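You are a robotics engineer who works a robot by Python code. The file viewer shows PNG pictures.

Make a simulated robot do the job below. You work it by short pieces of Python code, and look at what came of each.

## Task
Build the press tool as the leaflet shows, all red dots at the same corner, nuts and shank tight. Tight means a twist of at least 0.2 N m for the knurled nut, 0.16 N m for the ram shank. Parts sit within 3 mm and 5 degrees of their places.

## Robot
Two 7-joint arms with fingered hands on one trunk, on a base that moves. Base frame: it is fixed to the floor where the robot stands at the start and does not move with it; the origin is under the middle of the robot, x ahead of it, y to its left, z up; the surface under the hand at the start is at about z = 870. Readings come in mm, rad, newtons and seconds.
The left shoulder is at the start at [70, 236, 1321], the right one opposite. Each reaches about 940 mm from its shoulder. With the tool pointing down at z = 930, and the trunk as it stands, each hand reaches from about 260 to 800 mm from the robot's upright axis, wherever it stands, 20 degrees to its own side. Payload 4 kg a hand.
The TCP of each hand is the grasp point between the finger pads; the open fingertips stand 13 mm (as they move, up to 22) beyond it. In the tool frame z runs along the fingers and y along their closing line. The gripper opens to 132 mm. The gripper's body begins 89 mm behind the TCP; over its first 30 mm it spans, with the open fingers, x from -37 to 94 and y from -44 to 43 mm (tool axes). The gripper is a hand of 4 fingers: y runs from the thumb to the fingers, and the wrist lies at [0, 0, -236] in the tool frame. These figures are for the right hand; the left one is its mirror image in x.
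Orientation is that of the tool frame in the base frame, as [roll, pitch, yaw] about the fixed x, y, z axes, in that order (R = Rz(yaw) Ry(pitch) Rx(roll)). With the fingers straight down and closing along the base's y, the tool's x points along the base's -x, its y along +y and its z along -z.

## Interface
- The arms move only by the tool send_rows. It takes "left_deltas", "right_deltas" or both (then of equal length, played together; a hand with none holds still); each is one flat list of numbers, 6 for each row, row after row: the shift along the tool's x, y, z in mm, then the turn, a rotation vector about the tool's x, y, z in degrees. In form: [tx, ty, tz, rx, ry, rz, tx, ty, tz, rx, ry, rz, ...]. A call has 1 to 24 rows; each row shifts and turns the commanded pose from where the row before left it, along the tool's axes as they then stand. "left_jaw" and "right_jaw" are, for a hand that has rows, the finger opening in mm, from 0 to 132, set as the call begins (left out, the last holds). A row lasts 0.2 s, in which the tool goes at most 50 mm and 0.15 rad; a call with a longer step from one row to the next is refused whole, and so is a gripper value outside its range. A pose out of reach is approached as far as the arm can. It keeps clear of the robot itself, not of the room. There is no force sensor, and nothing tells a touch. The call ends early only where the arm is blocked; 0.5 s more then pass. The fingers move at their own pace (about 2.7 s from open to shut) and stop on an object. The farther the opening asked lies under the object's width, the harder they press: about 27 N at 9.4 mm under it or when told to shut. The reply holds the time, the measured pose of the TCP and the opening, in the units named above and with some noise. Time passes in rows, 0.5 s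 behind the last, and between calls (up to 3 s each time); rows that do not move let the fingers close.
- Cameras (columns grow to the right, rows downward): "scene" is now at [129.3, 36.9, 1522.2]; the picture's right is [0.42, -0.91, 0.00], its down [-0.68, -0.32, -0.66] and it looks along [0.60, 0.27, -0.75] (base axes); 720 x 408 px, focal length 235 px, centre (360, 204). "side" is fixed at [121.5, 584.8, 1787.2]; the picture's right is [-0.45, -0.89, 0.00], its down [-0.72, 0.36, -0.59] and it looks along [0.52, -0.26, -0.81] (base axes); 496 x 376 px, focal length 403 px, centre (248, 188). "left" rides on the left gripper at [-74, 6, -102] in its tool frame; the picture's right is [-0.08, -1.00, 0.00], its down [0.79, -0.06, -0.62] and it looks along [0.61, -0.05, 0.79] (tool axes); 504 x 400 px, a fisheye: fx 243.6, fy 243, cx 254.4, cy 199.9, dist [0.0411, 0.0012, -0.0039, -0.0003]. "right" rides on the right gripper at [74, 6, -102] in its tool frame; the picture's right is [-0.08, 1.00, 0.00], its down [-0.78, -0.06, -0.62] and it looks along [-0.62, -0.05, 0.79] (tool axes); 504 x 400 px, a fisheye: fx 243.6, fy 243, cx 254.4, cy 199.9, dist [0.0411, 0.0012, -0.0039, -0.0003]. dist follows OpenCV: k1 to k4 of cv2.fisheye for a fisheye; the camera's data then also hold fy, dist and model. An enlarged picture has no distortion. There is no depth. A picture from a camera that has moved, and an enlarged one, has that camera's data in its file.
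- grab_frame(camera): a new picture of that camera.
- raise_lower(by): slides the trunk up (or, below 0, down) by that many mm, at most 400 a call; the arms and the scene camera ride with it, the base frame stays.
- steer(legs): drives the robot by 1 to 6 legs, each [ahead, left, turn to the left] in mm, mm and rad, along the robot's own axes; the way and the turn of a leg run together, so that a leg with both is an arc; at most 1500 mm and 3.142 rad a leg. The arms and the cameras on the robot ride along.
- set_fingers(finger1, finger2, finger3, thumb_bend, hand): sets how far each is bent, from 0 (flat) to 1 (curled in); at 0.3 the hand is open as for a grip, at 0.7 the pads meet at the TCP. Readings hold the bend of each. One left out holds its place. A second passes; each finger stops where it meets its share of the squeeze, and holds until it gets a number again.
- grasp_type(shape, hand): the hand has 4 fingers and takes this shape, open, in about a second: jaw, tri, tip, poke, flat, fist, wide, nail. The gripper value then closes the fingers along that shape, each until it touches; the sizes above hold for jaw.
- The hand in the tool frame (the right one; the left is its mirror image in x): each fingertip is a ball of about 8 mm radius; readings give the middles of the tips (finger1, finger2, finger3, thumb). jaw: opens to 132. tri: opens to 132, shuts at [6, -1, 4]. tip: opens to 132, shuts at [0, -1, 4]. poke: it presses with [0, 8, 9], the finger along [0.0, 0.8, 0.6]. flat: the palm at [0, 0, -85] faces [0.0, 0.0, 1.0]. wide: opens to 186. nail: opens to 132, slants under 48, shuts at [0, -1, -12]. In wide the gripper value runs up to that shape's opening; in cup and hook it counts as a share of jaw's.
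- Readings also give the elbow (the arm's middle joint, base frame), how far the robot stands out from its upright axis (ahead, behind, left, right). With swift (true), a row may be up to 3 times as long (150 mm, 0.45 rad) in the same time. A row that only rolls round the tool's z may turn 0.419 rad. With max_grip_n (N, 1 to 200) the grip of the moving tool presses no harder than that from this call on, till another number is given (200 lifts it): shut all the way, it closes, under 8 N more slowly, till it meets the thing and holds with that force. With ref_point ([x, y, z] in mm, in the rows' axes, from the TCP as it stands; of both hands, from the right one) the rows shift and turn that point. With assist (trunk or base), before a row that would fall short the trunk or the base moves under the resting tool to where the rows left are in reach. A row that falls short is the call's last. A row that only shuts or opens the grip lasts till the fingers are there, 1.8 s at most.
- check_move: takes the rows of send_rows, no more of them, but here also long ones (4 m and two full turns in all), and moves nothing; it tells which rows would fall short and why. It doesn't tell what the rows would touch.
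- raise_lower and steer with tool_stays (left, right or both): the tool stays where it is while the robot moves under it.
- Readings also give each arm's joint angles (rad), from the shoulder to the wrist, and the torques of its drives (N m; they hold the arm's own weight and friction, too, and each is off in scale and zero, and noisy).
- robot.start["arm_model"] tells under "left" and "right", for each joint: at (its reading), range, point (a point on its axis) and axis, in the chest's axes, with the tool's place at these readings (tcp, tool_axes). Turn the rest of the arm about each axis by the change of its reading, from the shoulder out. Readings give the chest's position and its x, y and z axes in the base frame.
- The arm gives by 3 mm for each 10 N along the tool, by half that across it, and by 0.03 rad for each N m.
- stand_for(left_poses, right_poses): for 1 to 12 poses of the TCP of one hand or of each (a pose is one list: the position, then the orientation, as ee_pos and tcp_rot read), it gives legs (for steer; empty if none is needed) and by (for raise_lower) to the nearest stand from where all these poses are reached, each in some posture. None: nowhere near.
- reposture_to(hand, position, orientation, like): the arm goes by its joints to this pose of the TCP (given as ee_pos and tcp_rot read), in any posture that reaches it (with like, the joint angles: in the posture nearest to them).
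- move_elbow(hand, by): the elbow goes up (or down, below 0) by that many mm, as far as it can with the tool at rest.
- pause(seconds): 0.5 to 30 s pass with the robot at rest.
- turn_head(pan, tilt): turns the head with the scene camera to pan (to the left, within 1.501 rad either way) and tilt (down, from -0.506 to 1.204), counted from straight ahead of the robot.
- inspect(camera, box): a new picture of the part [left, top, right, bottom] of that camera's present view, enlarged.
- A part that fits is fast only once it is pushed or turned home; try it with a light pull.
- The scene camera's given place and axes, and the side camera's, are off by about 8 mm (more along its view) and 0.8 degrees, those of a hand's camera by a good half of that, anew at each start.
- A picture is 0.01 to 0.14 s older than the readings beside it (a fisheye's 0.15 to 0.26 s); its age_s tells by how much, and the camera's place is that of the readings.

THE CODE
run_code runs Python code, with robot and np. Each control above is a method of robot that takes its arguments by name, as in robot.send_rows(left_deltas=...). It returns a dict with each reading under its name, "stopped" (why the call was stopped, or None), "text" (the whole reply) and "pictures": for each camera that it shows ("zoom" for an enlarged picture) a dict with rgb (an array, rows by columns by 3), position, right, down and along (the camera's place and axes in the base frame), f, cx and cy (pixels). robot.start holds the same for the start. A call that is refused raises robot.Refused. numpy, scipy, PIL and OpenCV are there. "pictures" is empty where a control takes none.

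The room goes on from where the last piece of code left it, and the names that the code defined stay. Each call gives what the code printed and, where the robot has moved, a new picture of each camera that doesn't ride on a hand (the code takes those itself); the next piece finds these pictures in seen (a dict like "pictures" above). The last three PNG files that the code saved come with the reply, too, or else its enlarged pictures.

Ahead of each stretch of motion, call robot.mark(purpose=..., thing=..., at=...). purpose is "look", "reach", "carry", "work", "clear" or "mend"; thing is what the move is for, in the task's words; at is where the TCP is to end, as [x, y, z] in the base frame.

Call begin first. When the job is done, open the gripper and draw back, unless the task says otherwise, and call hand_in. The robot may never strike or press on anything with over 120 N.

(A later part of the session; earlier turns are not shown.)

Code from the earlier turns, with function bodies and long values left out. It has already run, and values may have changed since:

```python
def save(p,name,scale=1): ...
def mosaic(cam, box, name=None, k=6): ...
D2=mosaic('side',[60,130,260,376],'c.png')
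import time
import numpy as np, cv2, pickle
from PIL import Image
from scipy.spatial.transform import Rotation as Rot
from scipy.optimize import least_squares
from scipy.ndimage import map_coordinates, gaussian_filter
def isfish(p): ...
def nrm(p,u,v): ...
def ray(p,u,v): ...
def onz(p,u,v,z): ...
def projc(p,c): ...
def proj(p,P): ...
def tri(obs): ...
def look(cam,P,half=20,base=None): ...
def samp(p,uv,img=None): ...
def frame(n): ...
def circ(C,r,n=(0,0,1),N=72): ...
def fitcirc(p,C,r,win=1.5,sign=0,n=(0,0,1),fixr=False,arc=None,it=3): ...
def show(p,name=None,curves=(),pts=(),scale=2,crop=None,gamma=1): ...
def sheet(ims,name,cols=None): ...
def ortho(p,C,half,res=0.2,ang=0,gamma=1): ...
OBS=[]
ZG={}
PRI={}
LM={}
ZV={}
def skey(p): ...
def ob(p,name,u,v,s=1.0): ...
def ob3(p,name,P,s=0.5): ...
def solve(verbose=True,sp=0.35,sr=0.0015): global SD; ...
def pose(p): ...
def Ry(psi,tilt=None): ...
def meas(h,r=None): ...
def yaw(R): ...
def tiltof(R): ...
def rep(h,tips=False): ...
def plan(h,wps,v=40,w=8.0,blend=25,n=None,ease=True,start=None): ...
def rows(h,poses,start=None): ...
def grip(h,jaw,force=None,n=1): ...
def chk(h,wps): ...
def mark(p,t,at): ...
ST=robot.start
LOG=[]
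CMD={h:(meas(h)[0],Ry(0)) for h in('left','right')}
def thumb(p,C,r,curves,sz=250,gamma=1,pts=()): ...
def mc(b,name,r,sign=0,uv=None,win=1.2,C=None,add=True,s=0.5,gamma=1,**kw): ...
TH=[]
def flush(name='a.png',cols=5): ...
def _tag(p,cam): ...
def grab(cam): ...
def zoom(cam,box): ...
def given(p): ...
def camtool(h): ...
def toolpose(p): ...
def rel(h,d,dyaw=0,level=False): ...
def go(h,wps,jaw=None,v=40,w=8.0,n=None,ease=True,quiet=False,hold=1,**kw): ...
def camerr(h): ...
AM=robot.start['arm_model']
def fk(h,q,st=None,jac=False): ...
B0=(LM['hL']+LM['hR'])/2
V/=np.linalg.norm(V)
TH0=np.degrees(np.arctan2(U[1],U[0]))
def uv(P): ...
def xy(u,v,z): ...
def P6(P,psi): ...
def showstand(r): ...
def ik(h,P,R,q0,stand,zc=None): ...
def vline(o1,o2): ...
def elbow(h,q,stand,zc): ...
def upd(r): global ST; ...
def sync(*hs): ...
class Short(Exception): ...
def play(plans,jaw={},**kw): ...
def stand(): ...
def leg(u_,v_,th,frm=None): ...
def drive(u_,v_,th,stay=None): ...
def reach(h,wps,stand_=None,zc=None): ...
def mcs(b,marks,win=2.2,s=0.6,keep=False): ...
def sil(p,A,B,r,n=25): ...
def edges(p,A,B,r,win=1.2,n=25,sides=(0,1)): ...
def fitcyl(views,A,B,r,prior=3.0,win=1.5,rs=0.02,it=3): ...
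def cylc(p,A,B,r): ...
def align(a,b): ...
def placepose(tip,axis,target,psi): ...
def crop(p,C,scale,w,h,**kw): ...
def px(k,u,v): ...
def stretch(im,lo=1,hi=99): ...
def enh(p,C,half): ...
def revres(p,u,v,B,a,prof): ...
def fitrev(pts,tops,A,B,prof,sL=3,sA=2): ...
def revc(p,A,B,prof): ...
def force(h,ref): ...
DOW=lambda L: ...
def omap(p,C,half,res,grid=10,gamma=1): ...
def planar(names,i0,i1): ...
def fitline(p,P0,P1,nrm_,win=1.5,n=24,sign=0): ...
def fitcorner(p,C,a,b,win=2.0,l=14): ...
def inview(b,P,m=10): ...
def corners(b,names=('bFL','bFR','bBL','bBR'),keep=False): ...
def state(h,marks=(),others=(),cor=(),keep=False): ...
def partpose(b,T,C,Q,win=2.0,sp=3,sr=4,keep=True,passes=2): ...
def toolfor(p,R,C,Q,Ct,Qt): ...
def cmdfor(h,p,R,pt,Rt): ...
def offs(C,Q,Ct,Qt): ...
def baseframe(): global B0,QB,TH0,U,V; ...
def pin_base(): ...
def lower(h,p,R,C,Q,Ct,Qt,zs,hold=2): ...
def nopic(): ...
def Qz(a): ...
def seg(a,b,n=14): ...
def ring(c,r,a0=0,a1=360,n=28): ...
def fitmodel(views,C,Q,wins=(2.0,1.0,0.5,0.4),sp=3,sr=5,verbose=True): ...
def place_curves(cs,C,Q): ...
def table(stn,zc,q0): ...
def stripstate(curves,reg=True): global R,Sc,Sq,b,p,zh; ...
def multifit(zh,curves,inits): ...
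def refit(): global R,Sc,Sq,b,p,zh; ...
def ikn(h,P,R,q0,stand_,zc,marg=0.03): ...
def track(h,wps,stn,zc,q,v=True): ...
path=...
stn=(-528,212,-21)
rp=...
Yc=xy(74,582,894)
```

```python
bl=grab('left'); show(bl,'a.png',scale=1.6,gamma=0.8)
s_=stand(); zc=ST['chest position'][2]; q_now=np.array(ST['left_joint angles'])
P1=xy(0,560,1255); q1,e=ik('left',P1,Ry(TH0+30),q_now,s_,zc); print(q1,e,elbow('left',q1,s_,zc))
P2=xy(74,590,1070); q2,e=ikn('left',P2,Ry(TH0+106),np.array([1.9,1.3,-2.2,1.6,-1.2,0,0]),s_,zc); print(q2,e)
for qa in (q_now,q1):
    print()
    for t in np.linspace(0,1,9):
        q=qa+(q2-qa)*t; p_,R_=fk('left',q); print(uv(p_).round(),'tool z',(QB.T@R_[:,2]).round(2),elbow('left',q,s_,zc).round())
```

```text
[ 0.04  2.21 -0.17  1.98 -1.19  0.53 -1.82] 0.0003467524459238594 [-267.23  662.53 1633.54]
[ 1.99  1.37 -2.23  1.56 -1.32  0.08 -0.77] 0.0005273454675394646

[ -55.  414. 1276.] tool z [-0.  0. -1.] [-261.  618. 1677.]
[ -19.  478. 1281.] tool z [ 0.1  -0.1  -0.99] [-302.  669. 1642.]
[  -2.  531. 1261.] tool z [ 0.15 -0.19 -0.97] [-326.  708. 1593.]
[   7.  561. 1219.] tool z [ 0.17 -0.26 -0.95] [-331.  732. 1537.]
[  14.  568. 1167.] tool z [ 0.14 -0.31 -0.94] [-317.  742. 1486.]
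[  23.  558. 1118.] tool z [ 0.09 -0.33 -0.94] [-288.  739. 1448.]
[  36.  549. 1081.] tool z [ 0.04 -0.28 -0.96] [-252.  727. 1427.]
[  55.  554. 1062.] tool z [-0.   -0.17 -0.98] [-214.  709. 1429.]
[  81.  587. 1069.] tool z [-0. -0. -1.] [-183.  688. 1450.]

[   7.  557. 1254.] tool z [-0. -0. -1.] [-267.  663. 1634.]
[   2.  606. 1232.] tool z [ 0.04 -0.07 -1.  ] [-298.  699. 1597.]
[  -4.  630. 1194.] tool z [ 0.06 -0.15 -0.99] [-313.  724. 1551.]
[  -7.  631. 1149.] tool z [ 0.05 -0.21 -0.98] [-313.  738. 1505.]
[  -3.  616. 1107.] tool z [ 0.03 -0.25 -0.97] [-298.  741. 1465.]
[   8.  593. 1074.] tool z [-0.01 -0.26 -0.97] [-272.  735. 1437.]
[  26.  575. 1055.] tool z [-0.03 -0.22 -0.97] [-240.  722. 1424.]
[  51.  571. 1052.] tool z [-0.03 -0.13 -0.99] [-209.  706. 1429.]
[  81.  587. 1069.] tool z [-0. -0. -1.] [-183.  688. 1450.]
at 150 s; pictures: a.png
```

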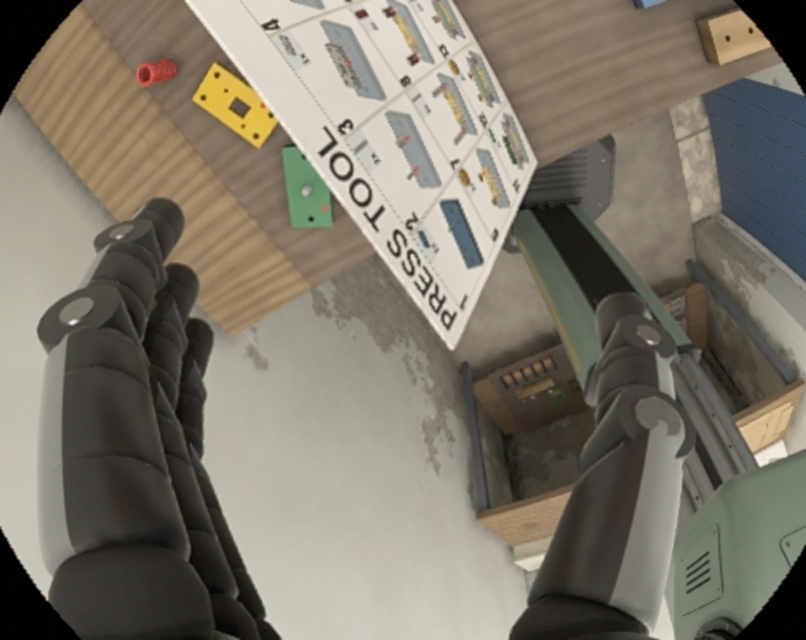

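```python
for n in 'y1 y2 y3 y4 ydot yp1 yp2'.split(): ZG[n]='yel'; 
for n,q in dict(y1=(560,1046),y2=(504,1126),y3=(322,1014),y4=(381,940),ydot=(533,1021),yp1=(460,1097),yp2=(408,986)).items(): LM[n]=onz(D2,*q,894)
ZV['yel']=894.
YM=[('y1',4.4,1),('y2',4.4,1),('y3',4.4,1),('y4',4.4,1),('ydot',3.5,0),('yp1',2.7,1),('yp2',2.7,1)]
GM=[('g1',4.4,1),('g2',4.4,1),('gdot',3.5,0)]
zy=look('left',LM['y2'],70); zg=look('left',LM['gs'],70)
sheet([show(zy,None,pts=[LM[m[0]] for m in YM],scale=1.3),show(zg,None,pts=[LM[m[0]] for m in GM],scale=1.3)],'a.png')
```

```text
at 150 s; pictures: a.png
```

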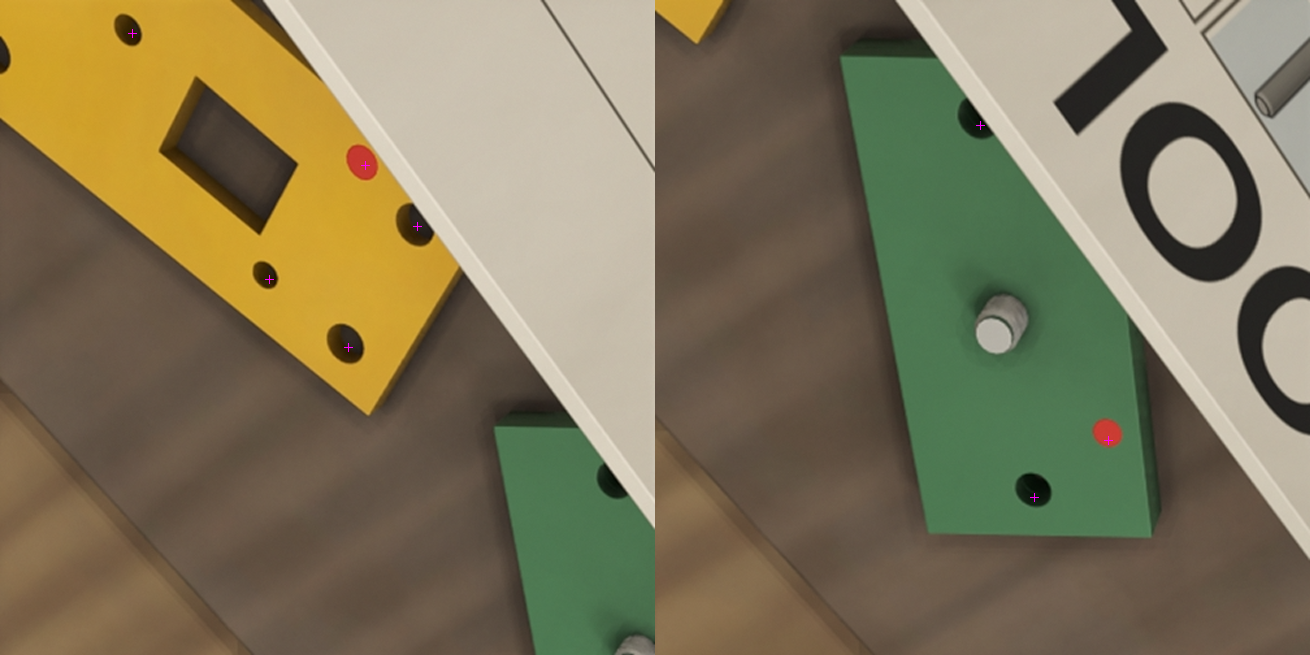

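```python
ks=[]; 
for o in OBS:
    if o['k'] not in ks: ks.append(o['k'])
rk=[k for k in ks if k[0]=='right']; drop=set(rk[-13:])|set(rk[5:7]); OBS[:]=[o for o in OBS if o['k'] not in drop]; print(len(ks),len(drop),len(OBS))
mcs(bl,YM+GM,win=2.2); t=time.time(); solve(False); print(time.time()-t,camtool('left')[0],camtool('right')[0])
sync()
pl=plan('left',[(xy(0,560,1255),TH0+30)]); pr=plan('right',[(xy(-180,-120,1085),TH0+10)],n=len(pl))
play({'left':pl,'right':pr},{'left':126}); rep('left'); rep('right'); print(uv(ST['right_elbow']),uv(ST['left_elbow']))
P2=xy(74,605,1085); q2,e=ikn('left',P2,Ry(TH0+106),q2,stand(),ST['chest position'][2]); print(q2,e)
r=upd(robot.reposture_to(hand='left',position=[float(x) for x in P2],orientation=P6(P2,TH0+106)[3:],like=[float(x) for x in q2])); sync('left'); rep('left'); print(uv(meas('left')[0]),uv(ST['left_elbow']))
bl=grab('left'); show(bl,'a.png',scale=1.6,gamma=0.8,pts=[LM[m[0]] for m in YM+GM])
```

```text
49 15 275
left y1(0.3,0.4) y2(0.9,0.2) y3(0.4,0.4) y4(0.9,0.7) ydot(0.7,0.5) yp1(1.0,0.5) yp2(0.6,0.6) g1(1.9,-0.4) ~g2(1.6,-0.2) gdot(2.0,-0.2)
3.0617990493774414 [-67.54   5.62 -97.84] [ 63.54   1.45 -87.84]
left t 153.5 pos [ 471.6  616.7 1256.7] yaw 48.05 tilt [ 0.07 -0.18] | meas-cmd [-1.86 -0.1   1.7 ] [ 0.07 -0.18 -0.05] | w 126.5 q [ 0.11  2.19 -0.2   2.02 -1.21  0.52 -1.81]
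right t 153.5 pos [ 512.5  -85.9 1084.8] yaw 28.05 tilt [ 0.13 -0.06] | meas-cmd [-1.1  -0.43 -0.2 ] [ 0.13 -0.06 -0.05] | w 29.2 q [ 1.98  0.64 -2.21  2.12 -1.07  0.08  0.86]
[-351.57 -307.3  1525.2 ] [-267.93  670.38 1628.4 ]
[ 2.02  1.4  -2.22  1.54 -1.37  0.08 -0.82] 4.6549780926741897e-05
left t 158.1 pos [ 529.4  682.8 1084.6] yaw 124.08 tilt [ 0.12 -0.17] | meas-cmd [0. 0. 0.] [0. 0. 0.] | w 126.5 q [ 1.87  1.45 -2.01  1.57 -1.42  0.03 -0.82]
[  73.67  605.36 1084.6 ] [-191.95  699.1  1441.8 ]
at 158 s; pictures: scene, side, a.png
```

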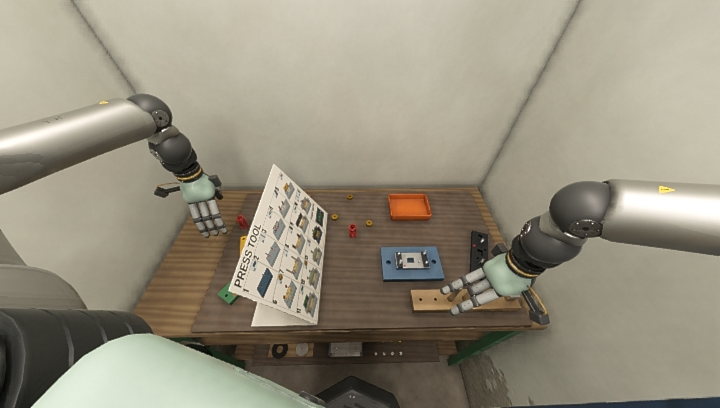

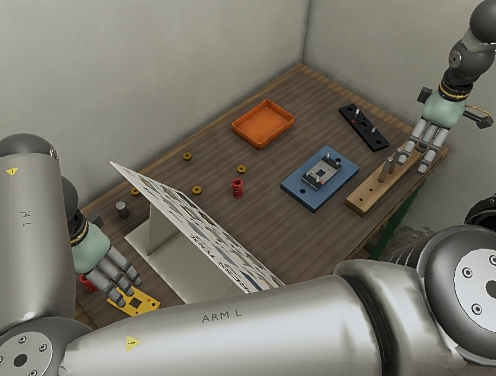

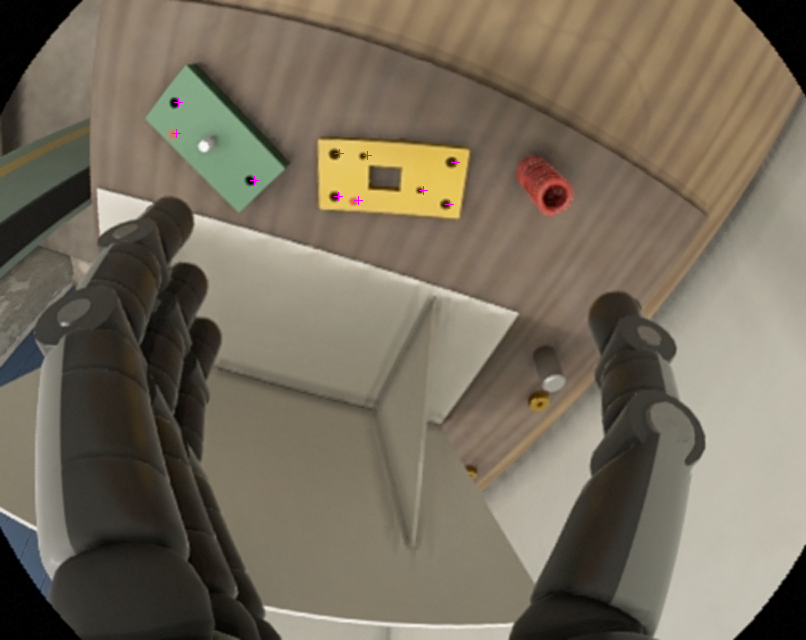

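```python
lib13=r'''
def hough(p,C,r,sign,rng=6,n=(0,0,1)):
    a,b=frame(n);t=np.linspace(0,2*np.pi,40,endpoint=False);D=np.outer(np.cos(t),a)+np.outer(np.sin(t),b)
    g=np.arange(-rng,rng+.01,0.4);S=(g[:,None,None]*a+g[None,:,None]*b).reshape(-1,3)
    img=gaussian_filter(p['rgb'].astype(np.float32),(1,1,0));dl=max(0.45,1.5*np.linalg.norm(C-pose(p)[0])/p['f'])
    I=[samp(p,proj(p,(C+S[:,None,:]+rr*D).reshape(-1,3)).reshape(len(S),-1,2),img) for rr in (r-dl,r+dl)]
    d=I[1]-I[0];sc=np.sqrt(np.linalg.norm(d,axis=-1)) if sign==0 else np.sign(sign*d.sum(-1))*np.sqrt(np.abs(d.sum(-1)))
    return C+S[np.argmax(sc.mean(1))]
def findcirc(b,C,r,sg,rng=4,n=(0,0,1),**kw):
    z=look(b['cam'],C,r*1.3+rng+2,b);C1=hough(z,np.array(C,float),r,sg,rng,n);C2,r2,e,inl=fitcirc(z,C1,r,0.8,sg,n=n,**kw);return z,C2,r2,inl
def mcs(b,marks,win=3,s=0.6,keep=False):
    out=[]
    for n,r,sg in marks:
        if not inview(b,LM[n]): continue
        z,C2,r2,inl=findcirc(b,LM[n],r,sg,max(win,3))
        ok=inl>(0.72 if isfish(b) else 0.55) and abs(r2-r)<0.3
        if ok: OBS[:]=[o for o in OBS if not(o['n']==n and o['k']==skey(z))]; ob3(z,n,C2,s)
        out.append('%s%s(%.1f,%.1f)'%('' if ok else '~',n,*(C2-LM[n])[:2]))
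        if keep:
            im=thumb(z,C2,r2,[circ(C2,r2)],sz=140); cv2.putText(im,n,(3,15),0,0.5,(255,255,0),1); TH.append(im)
    print(b['cam'],' '.join(out))
'''
open('lib13.py','w').write(lib13); exec(lib13)
mcs(bl,YM+GM,win=5); solve(); print(camtool('left')[0]); p,R=toolpose(bl); print(p-meas('left')[0])
Yc,Yq,YT=planar([m[0] for m in YM],['y3','y4'],['y1','y2']); print(uv(Yc),YT)
zq=look('left',Yc,130); Image.fromarray(omap(zq,np.r_[xy(50,580,0)[:2],ZV['yel']],(75,170),0.5,gamma=0.8)).save('a.png')
zs=look('left',xy(300,440,900),50); show(zs,'b.png',scale=1.2,gamma=0.7)
```

```text
left y1(-2.4,-2.4) y2(-2.5,-2.3) y3(-2.0,-2.1) y4(-2.1,-2.2) ydot(-2.4,-2.5) yp1(-2.4,-2.3) yp2(-2.1,-2.2) g1(-3.2,-2.0) g2(-2.7,-2.0) gdot(-3.2,-2.2)
cost 91.6 n 588
scene [ 4.71 -8.06  2.26  1.01  1.09  0.37] +- [1.02 1.05 0.79 0.14 0.14 0.09]
side [ 1.07 -3.62  3.62  0.49  0.65 -0.19] +- [1.42 1.3  0.98 0.12 0.13 0.09]
left [ 0.77  2.32  7.86 -0.56  0.07 -0.28] +- [1.25 1.34 1.35 0.32 0.28 0.22]
right [-3.72 -0.26 17.81 -0.27 -0.26 -0.18] +- [0.16 0.16 0.15 0.06 0.07 0.05]
{'base': (np.float64(906.26), np.float64(0.05)), 'blk': (np.float64(898.4), np.float64(0.31)), 'die': (np.float64(898.08), np.float64(0.35)), 'dow': (np.float64(936.44), np.float64(0.28)), 'grn': (np.float64(903.14), np.float64(1.63)), 'kst': (np.float64(929.14), np.float64(1.15)), 'nut': (np.float64(898.17), np.float64(1.08)), 'pil': (np.float64(1004.43), np.float64(0.59)), 'pun': (np.float64(948.02), np.float64(1.26)), 'rack': (np.float64(912.59), np.float64(0.72)), 'spr': (np.float64(943.97), np.float64(1.35)), 'strip': (np.float64(889.98), np.float64(0.47)), 'stud': (np.float64(951.46), np.float64(0.08)), 'tab': (np.float64(886.07), np.float64(0.94)), 'yel': (np.float64(897.07), np.float64(1.66))}
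[-67.4    4.72 -97.25]
[ 0.24  0.19 -0.22]
[ 72.17 579.62 897.06] {'y1': array([-16.97,  42.95,  -0.  ]), 'y2': array([16.97, 43.07, -0.  ]), 'y3': array([ 16.95, -43.04,   0.01]), 'y4': array([-16.95, -42.97,  -0.  ]), 'ydot': array([-19.99,  27.95,   0.01]), 'yp1': array([16.44, 22.04,  0.  ]), 'yp2': array([ -7.52, -22.01,   0.  ])}
at 158 s; pictures: a.png, b.png
```

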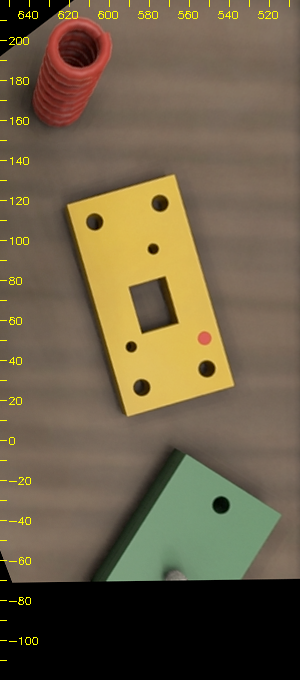

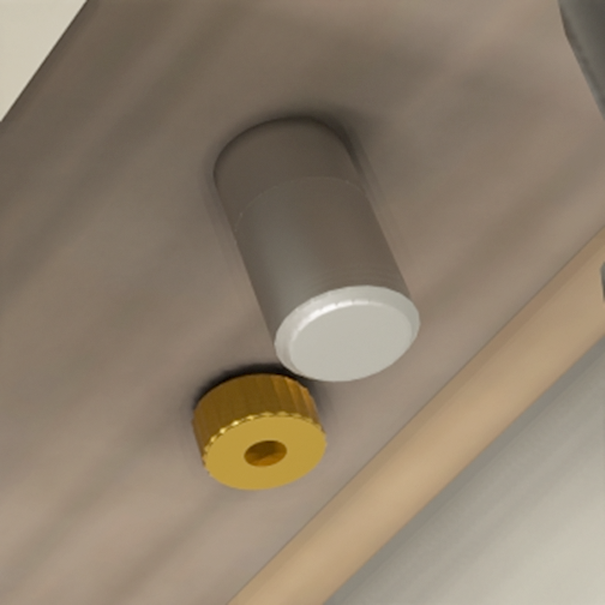

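```python
print('web foot',uv(onz(D2,527,755,888)))
e=Yq[:,1]; psiY=np.degrees(np.arctan2(e[1],e[0]))%360; print(psiY,psiY-TH0)
mark('reach','stripper plate',Yc)
go('left',[(Yc+[0,0,110]+8*V,psiY-35),(Yc+[0,0,42],psiY,25)],jaw=76,hold=2,w=8.5)
bl=grab('left'); mcs(bl,YM+GM,win=4); solve(False); print(camtool('left')[0],ZV['yel'],ZV['grn']); p,R=toolpose(bl); print(p-meas('left')[0])
Yc,Yq,YT=planar([m[0] for m in YM],['y3','y4'],['y1','y2'])
zq=look('left',Yc+Yq@[0,55,-5],30)
cv=[np.array([Yc+Yq@[-28,55,-t],Yc+Yq@[28,55,-t]]) for t in (0,8,10,12)]
tips=[p+R@np.array(t) for t in ST['left_fingertips']]; o=pose(bl)[0]
zt_=zoom('left',[130,120,380,300])
sheet([show(zq,None,curves=cv,scale=1.3,gamma=0.8),show(zt_,None,curves=[circ(t,8,t-o) for t in tips],scale=1.3,gamma=0.6)],'a.png')
```

```text
web foot [147.26 486.1  888.  ]
213.96783201398569 195.87046450577304
left t 161.9 pos [537.7 657.2 939.4] yaw -145.91 tilt [-0.26  0.45] | meas-cmd [ 1.73 -0.67  0.34] [-0.26  0.45  0.12] | w 76.8 q [ 1.53  1.28 -2.13  1.45 -0.98  0.06  0.84]
  tips [[-22.6, 46.6, 5.9], [-1.0, 46.2, 4.9], [22.5, 46.2, 4.9], [-0.1, -48.2, 4.4]] bend [0.47, 0.47, 0.47, 0.47]
left y1(4.2,-0.5) y2(3.9,-0.5) y3(3.5,0.2) y4(3.9,0.3) ydot(4.2,-0.3) yp1(3.8,-0.3) yp2(3.9,0.1)
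[-69.33   2.28 -95.67] 895.2935774781538 901.6849929061675
[-0.8  -0.04 -0.47]
at 162 s; pictures: scene, side, a.png
```

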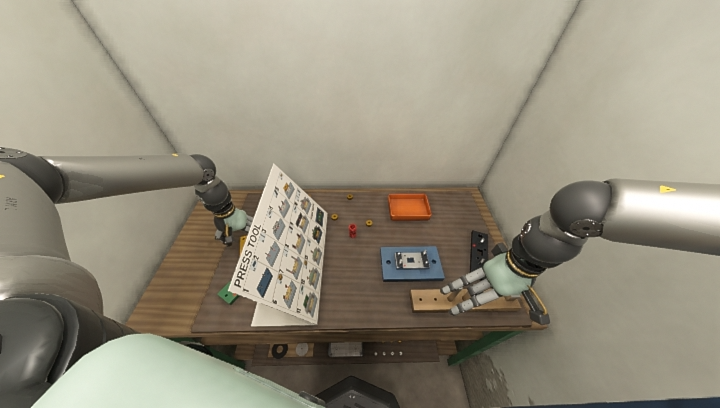

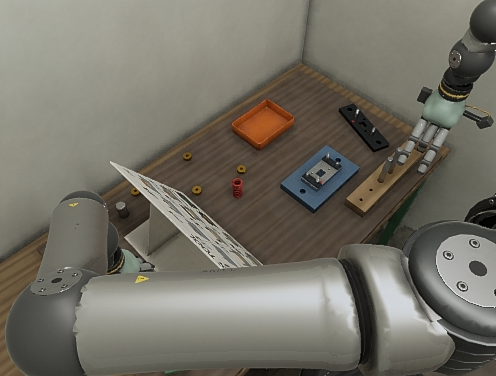

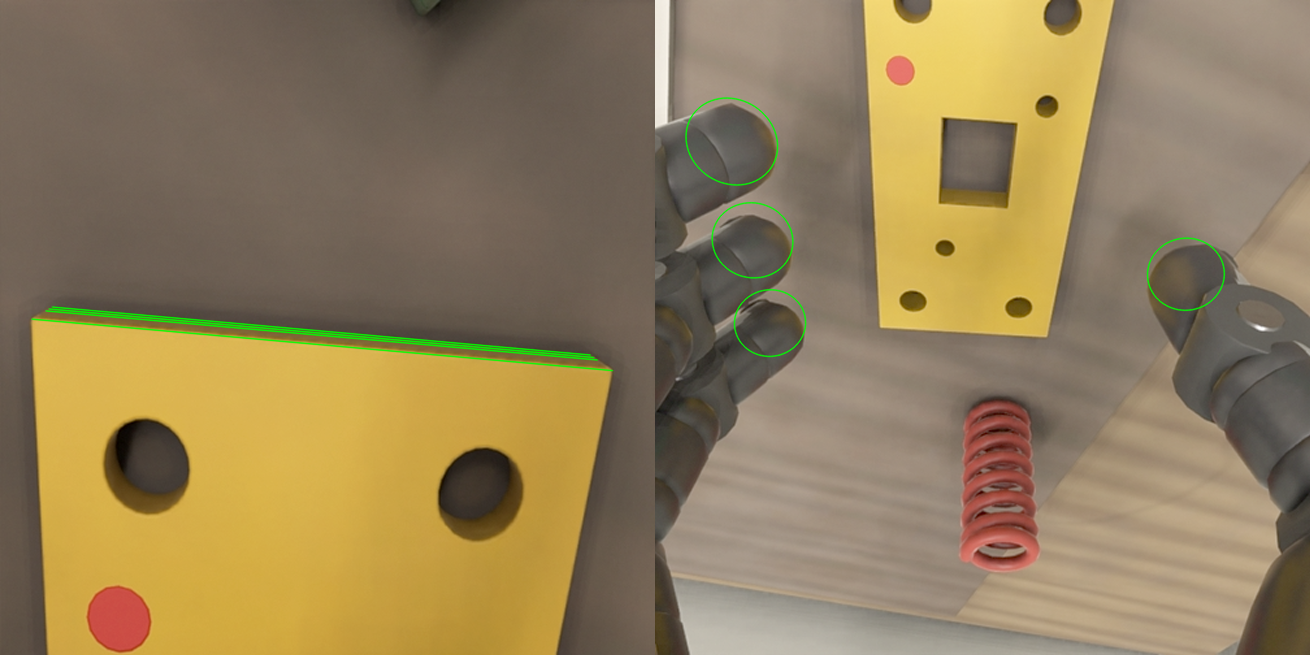

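```python
P_top=onz(zt_,(975-655)/1.3,206/1.3,Yc[2]); d_=ray(zt_,(975-655)/1.3,190.5/1.3); o=pose(zt_)[0]; e=Yq[:,1]; t_=((P_top-o)@e)/(d_@e); print('thick',Yc[2]-(o+t_*d_)[2], Yq.T@(P_top-Yc))
PRI['yel']=(894.1,0.4); solve(False); print(camtool('left')[0]); p,R=toolpose(bl)
Yc,Yq,YT=planar([m[0] for m in YM],['y3','y4'],['y1','y2']); e=Yq[:,1]; psiY=np.degrees(np.arctan2(e[1],e[0]))%360
G=Yc+0.8*R[:,1]; G[2]=896.3; Cp,Cr=cmdfor('left',p,R,G,Ry(psiY)); c=CMD['left'][0]; ref=LOG[-1]
go('left',[(np.r_[Cp[:2],c[2]-18],Cr,15),(Cp+[0,0,5],Cr,10),(Cp,Cr,4)],hold=1); print(force('left',ref))
bl,p,R=state('left',YM); print('plate in tool',R.T@(np.mean([LM[n] for n in ['y1','y2','y3','y4']],0)-p))
show(bl,'a.png',scale=1.6,gamma=0.7,crop=(100,50,706,480))
```

```text
thick 9.429009213153563 [ 0.51 -7.32  0.  ]
[-69.21   2.27 -94.82]
left t 163.6 pos [537.5 657.6 897.3] yaw -145.85 tilt [ 0.29 -0.36] | meas-cmd [ 0.98 -0.84  0.78] [-0.1   0.04 -0.  ] | w 76.8 q [ 1.41  1.22 -2.13  1.39 -0.85  0.06  0.85]
[-2.24  0.67  5.1 ]
left y1(-0.7,-0.4) y2(-0.6,-0.1) y3(0.1,-0.1) y4(0.2,-0.4) ydot(-0.5,-0.4) yp1(-0.5,-0.2) yp2(-0.1,-0.3)
true [537.78 657.95 896.93] uv [ 73.91 579.13 896.93] true-read [ 0.28  0.35 -0.37] rot [-0.01 -0.    0.15] cam [-68.76   2.6  -94.55]
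plate in tool [-0.47 -0.53  2.71]
at 164 s; pictures: scene, side, a.png
```

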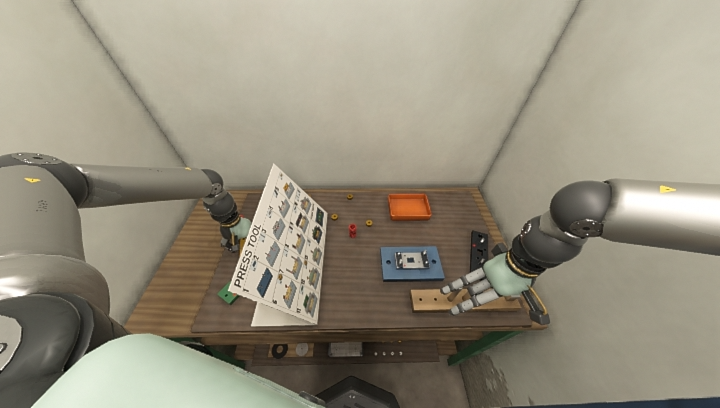

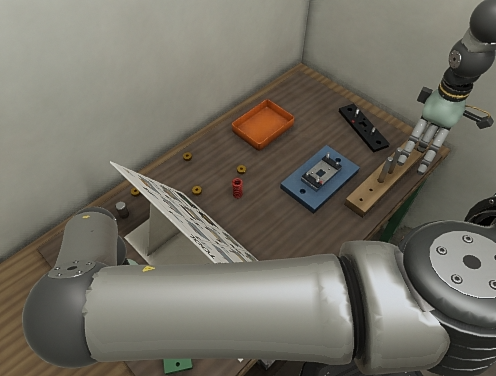

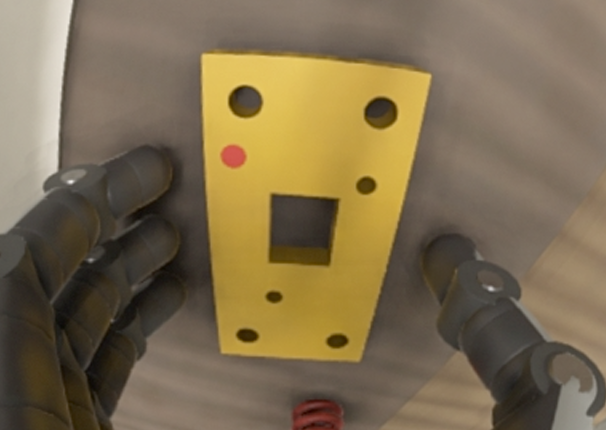

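```python
c,Rc=CMD['left']; ref=LOG[-1]
play({'left':[(c+[0,0,-2.2],Rc)]*5},{'left':45},max_grip_n=200); rep('left',True); print(force('left',ref))
Yc,Yq,YT=planar([m[0] for m in YM],['y3','y4'],['y1','y2']); TY={n:(YT[n],r_,sg) for n,r_,sg in YM}
bl=grab('left'); p,R=toolpose(bl); C_,Q_=partpose(bl,TY,Yc,Yq,keep=False); print('in tool',R.T@(C_-p),np.degrees(Rot.from_matrix(Q_@Yq.T).as_rotvec()))
show(bl,'a.png',scale=1.6,gamma=0.7,crop=(100,50,706,480))
```

```text
left t 165.1 pos [537.  656.4 897. ] yaw -145.91 tilt [ 0.07 -0.57] | meas-cmd [ 0.48 -2.04  2.68] [-0.31 -0.17 -0.06] | w 50.9 q [ 1.41  1.22 -2.13  1.38 -0.85  0.06  0.85]
  tips [[-22.9, 33.0, 5.3], [0.0, 33.0, 5.2], [23.1, 32.3, 5.3], [-0.4, -34.9, 2.9]] bend [0.55, 0.55, 0.55, 0.54]
[-2.05  0.94 -1.83]
part [('y1', 4.36, 0.01), ('y2', 4.35, 0.01), ('y3', 4.33, 0.01), ('y4', 4.35, 0.01), ('ydot', 3.47, 0.01), ('yp1', 2.86, 0.01), ('yp2', 2.83, 0.01)] sd [0.05 0.04 0.1 ] [0.15 0.12 0.04]
in tool [-0.63 -1.85  1.22] [ 0.   -0.07 -0.22]
at 165 s; pictures: scene, side, a.png
```

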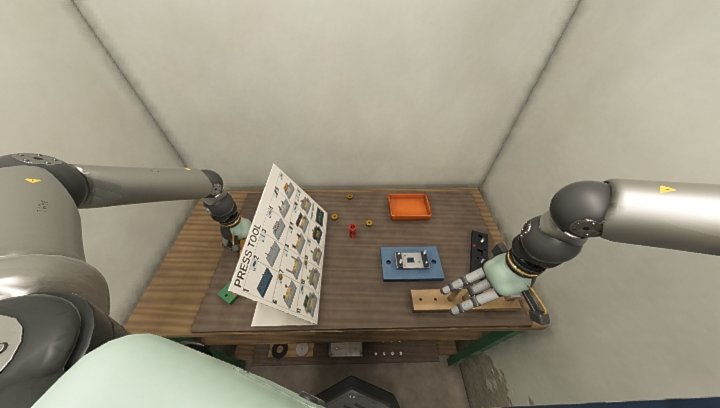

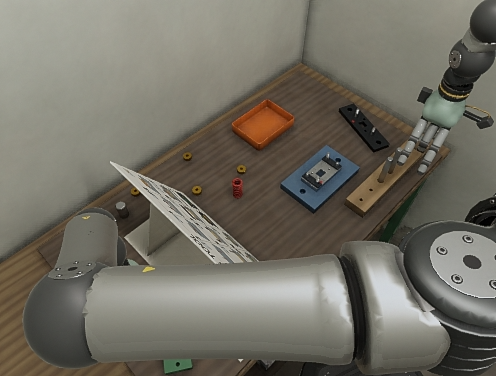

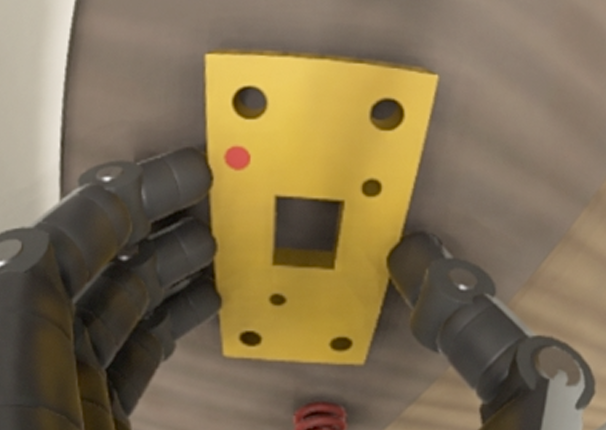

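```python
mark('carry','stripper plate',B0+[0,0,30])
inh=(R.T@(C_-p),R.T@Q_); c,Rc=CMD['left']
play({'left':[(c+[0,0,z_],Rc) for z_ in (4,11,19,25,27,27,27)]}); rep('left',True)
bl=grab('left'); p,R=toolpose(bl); C_,Q_=partpose(bl,TY,p+R@inh[0],R@inh[1],keep=False,win=2.5); print('in tool',R.T@(C_-p),np.degrees(Rot.from_matrix(inh[1].T@R.T@Q_).as_rotvec()))
s_=stand(); zc=ST['chest position'][2]
def Rt_(psi,lean,az):
    "fingers leaning by lean degrees toward azimuth az (bench axes)"
    a=np.radians(TH0+az); return Rot.from_rotvec(np.radians(lean)*np.array([np.sin(a),-np.cos(a),0])).as_matrix()@Ry(psi)
path=[(xy(85,585,1040),TH0+185),(xy(115,560,1150),Rt_(TH0+170,10,0)),(xy(120,520,1192),Rt_(TH0+160,14,0)),(xy(115,410,1192),Rt_(TH0+140,10,0)),(xy(70,220,1090),TH0+112),(xy(0,0,985),TH0+90),(xy(0,0,938),TH0+90)]
track('left',path,s_,zc,np.array(ST['left_joint angles'])); chk('left',path); nopic()
```

```text
left t 166.9 pos [538.2 658.  920.9] yaw -145.91 tilt [ 0.44 -0.18] | meas-cmd [ 1.68 -0.44 -0.42] [ 0.06  0.22 -0.06] | w 44.4 q [ 1.47  1.26 -2.11  1.43 -0.93  0.04  0.84]
  tips [[-22.9, 30.5, 5.6], [0.6, 29.9, 4.6], [22.9, 31.3, 5.3], [0.6, -31.9, 3.9]] bend [0.57, 0.56, 0.56, 0.57]
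part [] sd [3. 3. 3.] [4. 4. 4.]
in tool [-0.63 -1.85  1.22] [0. 0. 0.]
   [  85.  585. 1040.] [ 1.72  1.34 -2.02  1.49 -1.27  0.06  0.59] 0.0 [-169.  679. 1435.]
   [ 115.  560. 1150.] [ 1.97  1.4  -1.95  1.65 -1.44 -0.03  0.42] 0.0 [-189.  692. 1455.]
   [ 120.  520. 1192.] [ 2.21  1.35 -2.13  1.76 -1.44 -0.02  0.39] 0.0 [-184.  685. 1480.]
   [ 115.  410. 1192.] [ 2.12  1.08 -2.1   1.79 -1.39  0.09  0.32] 0.0 [-126.  622. 1517.]
   [  70.  220. 1090.] [ 1.82  0.6  -2.06  1.62 -1.22  0.19  0.18] 0.0 [ -47.  464. 1493.]
   [  0.   0. 985.] [ 1.59 -0.04 -2.12  1.15 -1.07  0.23  0.02] 0.0 [ -74.  248. 1421.]
   [  0.   0. 938.] [ 1.5  -0.08 -2.17  1.04 -1.01  0.22 -0.01] 0.0 [ -82.  237. 1389.]
every row is in reach
left fingertips at the last pose, as now bent (base frame): [[612.0, 96.0, 934.0], [619.0, 75.0, 934.0], [625.0, 52.0, 934.0], [678.0, 94.0, 936.0]]
at 167 s; pictures: scene, side, n.png
```

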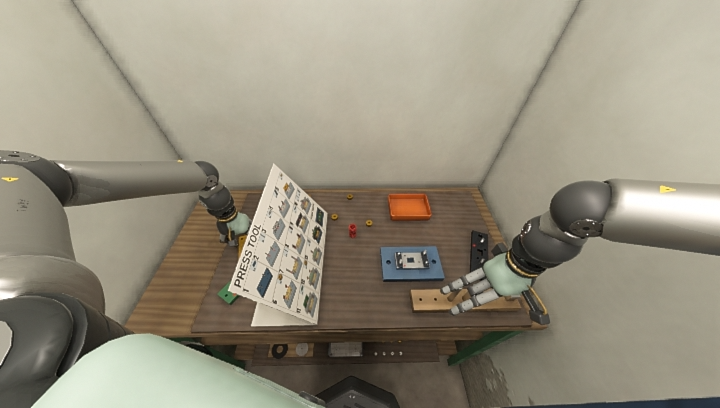

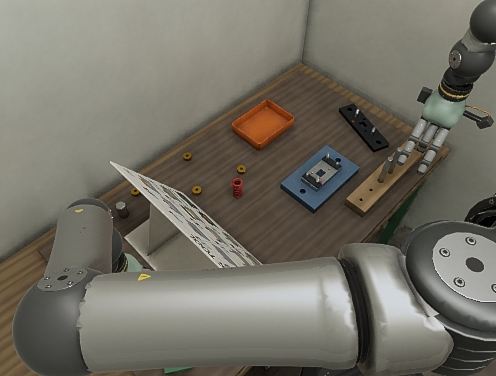

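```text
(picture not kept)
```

```python
show(bl,'a.png',scale=1.6,gamma=0.7,crop=(100,20,706,480),pts=[LM[m[0]] for m in YM])
```

```text
at 167 s; pictures: a.png
```

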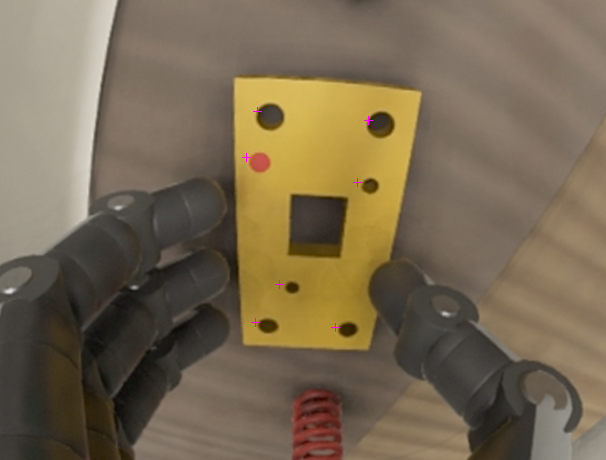

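```python
mark('mend','stripper plate',Yc)
for n in [m[0] for m in YM]: LM[n+'_old']=LM[n]
def retire(names,tag='_old'):
    for o in OBS:
        if o['n'] in names: o['n']=o['n']+tag
    for n in names:
        LM[n+tag]=LM[n].copy()
        if n in ZG: ZG[n+tag]=ZG[n]
retire([m[0] for m in YM])
Y0=onz(bl,(317+100)/1.6,(221+20)/1.6,894.1)-Yq@[0,5,0]
P_=hough(look('left',Y0+Yq@YT['y1'],15),Y0+Yq@YT['y1'],4.35,1); Y0=P_-Yq@YT['y1']
Yc,Yq=partpose(bl,TY,Y0,Yq,keep=False,win=2.5,sr=2); print(uv(Yc),R.T@(Yc-p))
e=Yq[:,1]; psiY=np.degrees(np.arctan2(e[1],e[0]))%360
Rg=Ry(psiY); Rg=Rot.from_rotvec(np.radians(-1.8)*Rg[:,0]).as_matrix()@Rg; print('thumb, finger z',(Rg@[0,-35,3])[2],(Rg@[0,33,5.3])[2])
G=Yc+0.9*Rg[:,1]; G[2]=893.2; Cp,Cr=cmdfor('left',p,R,G,Rg); c,Rc=CMD['left']
ps=[(c,Rc)]+plan('left',[(np.r_[Cp[:2],c[2]-8],Cr,8),(Cp+[0,0,6],Cr,10),(Cp,Cr,3)])
play({'left':ps+ps[-1:]},{'left':68}); rep('left',True); print(force('left',ref))
bl=grab('left'); p,R=toolpose(bl); C_,Q_=partpose(bl,TY,Yc,Yq,keep=False); print('in tool',R.T@(C_-p),np.degrees(Rot.from_matrix(Q_@Yq.T).as_rotvec()))
print('tips under the top',[round(float(-(Q_.T@(p+R@np.array(t)-C_))[2]),1) for t in ST['left_fingertips']]); nopic()
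```

```text
part [('y1', 4.36, 0.01), ('y2', 4.35, 0.02), ('y3', 4.34, 0.01), ('y4', 4.35, 0.02), ('ydot', 3.48, 0.02), ('yp1', 2.86, 0.01), ('yp2', 2.84, 0.01)] sd [0.05 0.04 0.13] [0.17 0.14 0.04]
[ 73.24 584.55 894.08] [ 0.28 -5.58 26.83]
thumb, finger z -4.097896248831685 -4.260829720360143
left t 169.4 pos [534.8 661.  896.9] yaw -144.87 tilt [-1.16 -0.6 ] | meas-cmd [ 0.51 -1.59  3.28] [0.18 0.51 0.03] | w 66.9 q [ 1.39  1.23 -2.11  1.36 -0.85  0.09  0.84]
  tips [[-22.9, 41.9, 6.4], [0.1, 42.6, 5.6], [22.8, 41.8, 5.4], [0.1, -42.8, 2.8]] bend [0.5, 0.5, 0.5, 0.5]
[ 0.25  0.61 -6.1 ]
part [('y1', 4.36, 0.01), ('y2', 4.35, 0.01), ('y3', 4.33, 0.0), ('y4', 4.37, 0.01), ('ydot', 3.47, 0.01), ('yp1', 2.85, 0.01), ('yp2', 2.83, 0.02)] sd [0.05 0.04 0.11] [0.15 0.12 0.04]
in tool [ 1.37 -0.76  1.66] [0.18 0.06 0.03]
tips under the top [3.5, 2.7, 2.7, 2.3]
at 169 s; pictures: scene, side, n.png
```

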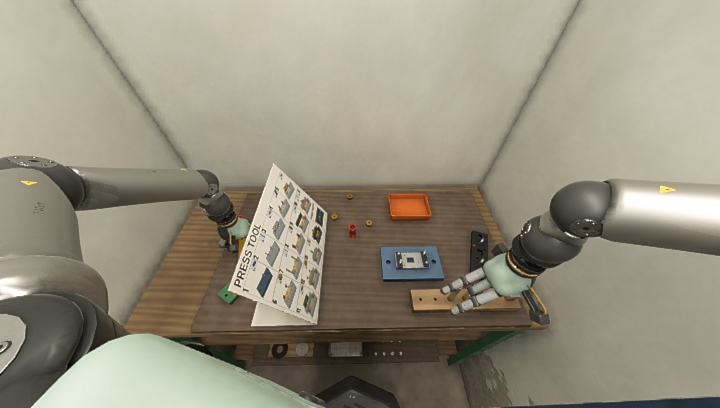

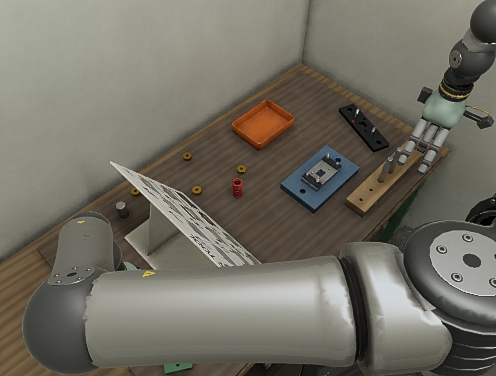

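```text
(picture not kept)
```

```python
c,Rc=CMD['left']
play({'left':[(c+[0,0,0.3],Rc)]*4},{'left':44},max_grip_n=14); rep('left',True); print(force('left',ref))
def ystate():
    global bl,p,R,C_,Q_,inh
    bl=grab('left'); p,R=toolpose(bl); C_,Q_=partpose(bl,TY,p+R@inh[0],R@inh[1],keep=False,win=2.5); print('in tool',R.T@(C_-p),np.degrees(Rot.from_matrix(inh[1].T@R.T@Q_).as_rotvec()),'z',C_[2])
    print('tips under the top',[round(float(-(Q_.T@(p+R@np.array(t)-C_))[2]),1) for t in ST['left_fingertips']]); inh=(R.T@(C_-p),R.T@Q_)
inh=(R.T@(C_-p),R.T@Q_); ystate()
play({'left':[(c+[0,0,z_],Rc) for z_ in (2,5,8,11,11,11)]}); rep('left',True); print(force('left',ref)); ystate()
show(bl,'a.png',scale=1.6,gamma=0.7,crop=(100,50,706,480))
```

```text
left t 171.2 pos [535.5 662.5 896.5] yaw -144.99 tilt [-1.16 -0.6 ] | meas-cmd [ 1.21 -0.09  2.58] [ 0.18  0.51 -0.09] | w 52.0 q [ 1.39  1.23 -2.11  1.36 -0.85  0.09  0.83]
  tips [[-22.8, 33.1, 4.4], [0.1, 33.3, 4.8], [22.5, 32.5, 5.2], [-0.8, -35.5, 3.2]] bend [0.55, 0.55, 0.55, 0.53]
[-0.78 -0.18 -1.77]
part [('y1', 4.35, 0.02), ('y2', 4.34, 0.01), ('y3', 4.33, 0.01), ('y4', 4.35, 0.0), ('ydot', 3.47, 0.02), ('yp1', 2.85, 0.01), ('yp2', 2.83, 0.01)] sd [0.05 0.04 0.11] [0.15 0.12 0.04]
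in tool [ 1.04 -0.96  1.19] [0.02 0.25 0.05] z 895.2827362974283
tips under the top [2.3, 2.8, 3.3, 2.8]
left t 172.9 pos [534.5 663.1 905.9] yaw -144.98 tilt [-1.46 -0.67] | meas-cmd [0.21 0.51 1.28] [-0.12  0.44 -0.09] | w 44.1 q [ 1.41  1.25 -2.1   1.38 -0.87  0.09  0.83]
  tips [[-22.3, 29.6, 5.2], [-0.4, 29.8, 5.1], [23.3, 30.0, 5.1], [-0.1, -32.1, 3.8]] bend [0.57, 0.57, 0.57, 0.56]
[-1.1   0.14 -0.2 ]
part [] sd [3. 3. 3.] [4. 4. 4.]
in tool [ 1.04 -0.96  1.19] [0. 0. 0.] z 904.6742801470751
tips under the top [3.2, 3.2, 3.3, 3.3]
at 173 s; pictures: scene, side, a.png
```

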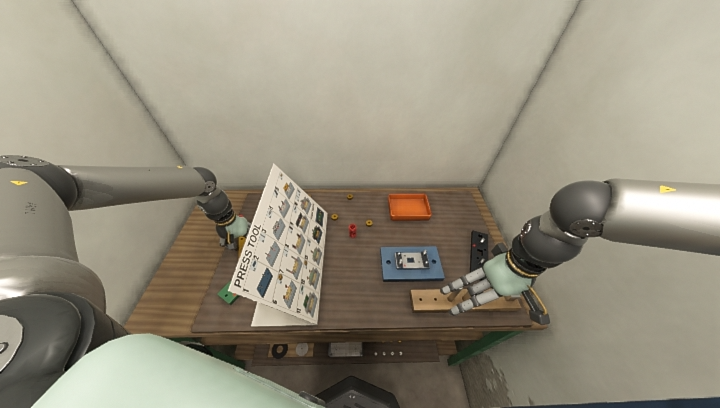

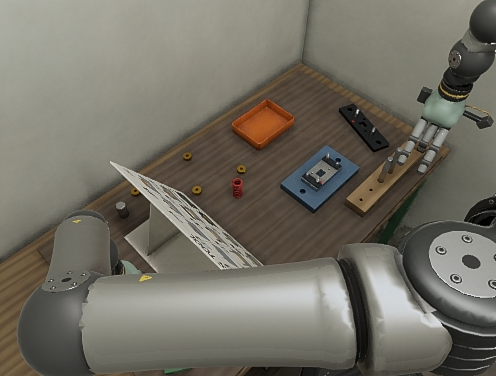

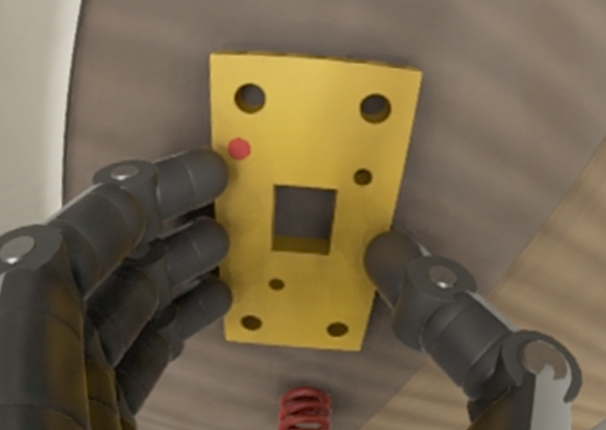

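```python
Y0=onz(bl,(304+100)/1.6,(219+50)/1.6,894.1)-Yq@[0,5,0]
P_=hough(look('left',Y0+Yq@YT['y1'],15),Y0+Yq@YT['y1'],4.35,1); Y0=P_-Yq@YT['y1']
Yc,Yq=partpose(bl,TY,Y0,Yq,keep=False,win=2.5,sr=2); print(uv(Yc),R.T@(Yc-p))
tips=[p+R@np.array(t) for t in ST['left_fingertips']]; o=pose(bl)[0]
ims=[]
for k in (0,3):
    zq=look('left',tips[k],14); ims.append(show(zq,None,scale=1.2,gamma=0.55,curves=[circ(tips[k],8,tips[k]-o)],pts=[tips[k]]))
zs=look('scene',p,10); ims.append(crop(zs,p,4,600,600,gamma=0.7))
sheet(ims,'a.png')
# thickness from the window wall and hole bottoms
zq=look('left',Yc+Yq@[0,-5,-5],14); P0,P1,inl=fitline(zq,Yc+Yq@[-7,-7.3,0],Yc+Yq@[7,-7.3,0],Yq[:,1],1.5); B0_,B1,inl2=fitline(zq,P0-[0,0,9.5],P1-[0,0,9.5],np.array([0,0,1.]),2.5); print('thickness',P0[2]-B0_[2],P1[2]-B1[2],inl,inl2)
```

```text
part [('y1', 4.35, 0.04), ('y2', 4.35, 0.03), ('y3', 4.34, 0.01), ('y4', 4.36, 0.01), ('ydot', 3.47, 0.01), ('yp1', 2.86, 0.0), ('yp2', 2.84, 0.02)] sd [0.05 0.04 0.12] [0.15 0.13 0.04]
[ 72.89 585.71 895.18] [ 0.73 -0.81 10.7 ]
thickness 9.473764980090209 9.506638315150099 1.0 1.0
at 173 s; pictures: a.png
```

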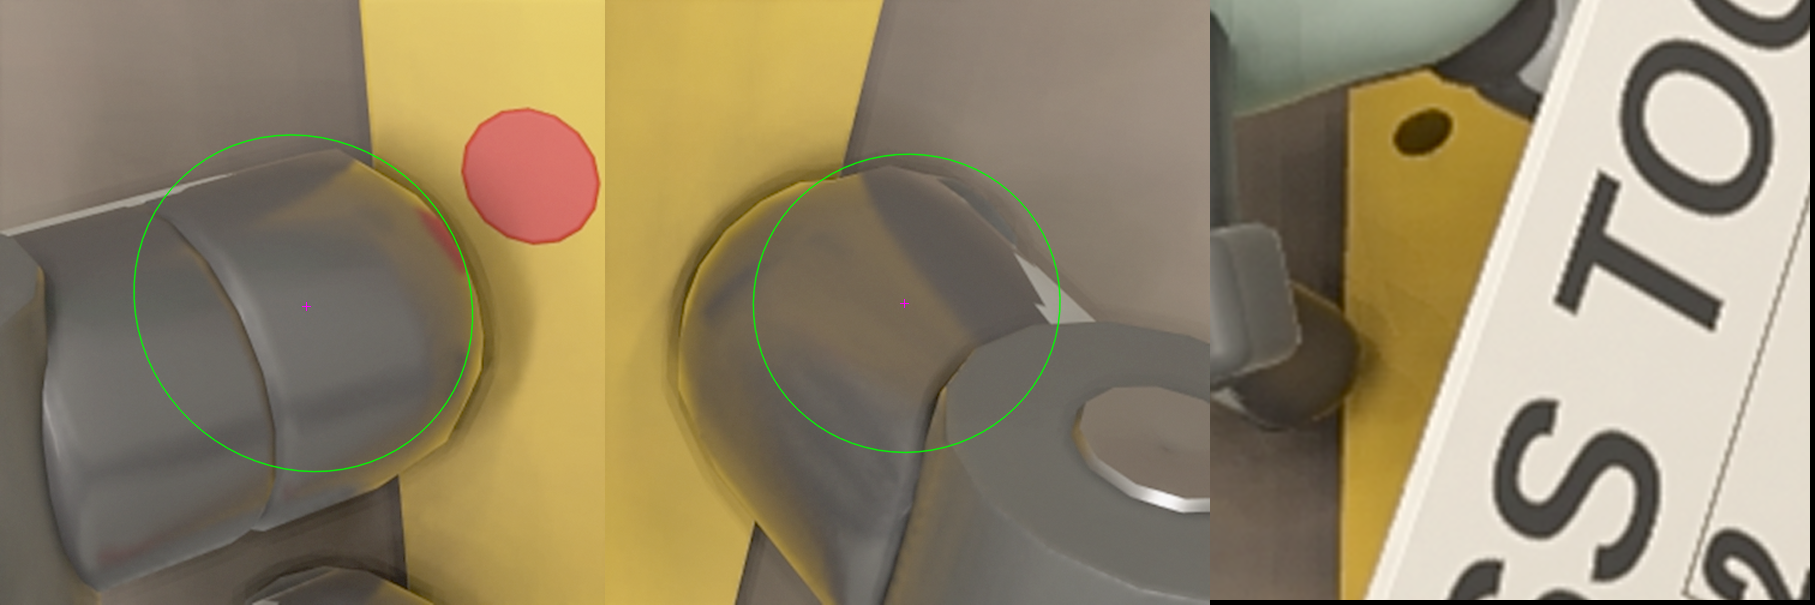

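```python
go('left',[(CMD['left'][0]+[0,0,14],None,10)],hold=0,quiet=True)
upd(robot.grasp_type(shape='nail',hand='left'))
grip('left',63,200,n=2)
bl=grab('left'); show(bl,'a.png',scale=1.6,gamma=0.7,crop=(0,50,806,480))
```

```text
left t 176.8 pos [534.1 662.3 919.3] yaw -144.98 tilt [-1.46 -0.67] | meas-cmd [-0.19 -0.29  0.68] [-0.12  0.44 -0.09] | w 63.8 q [ 1.44  1.28 -2.09  1.42 -0.91  0.08  0.82]
  tips [[-23.0, 95.8, -5.5], [0.1, 37.8, 0.0], [23.2, 98.0, -8.0], [0.3, -40.2, -1.8]] bend [0.07, 0.53, 0.05, 0.42]
at 177 s; pictures: scene, side, a.png
```

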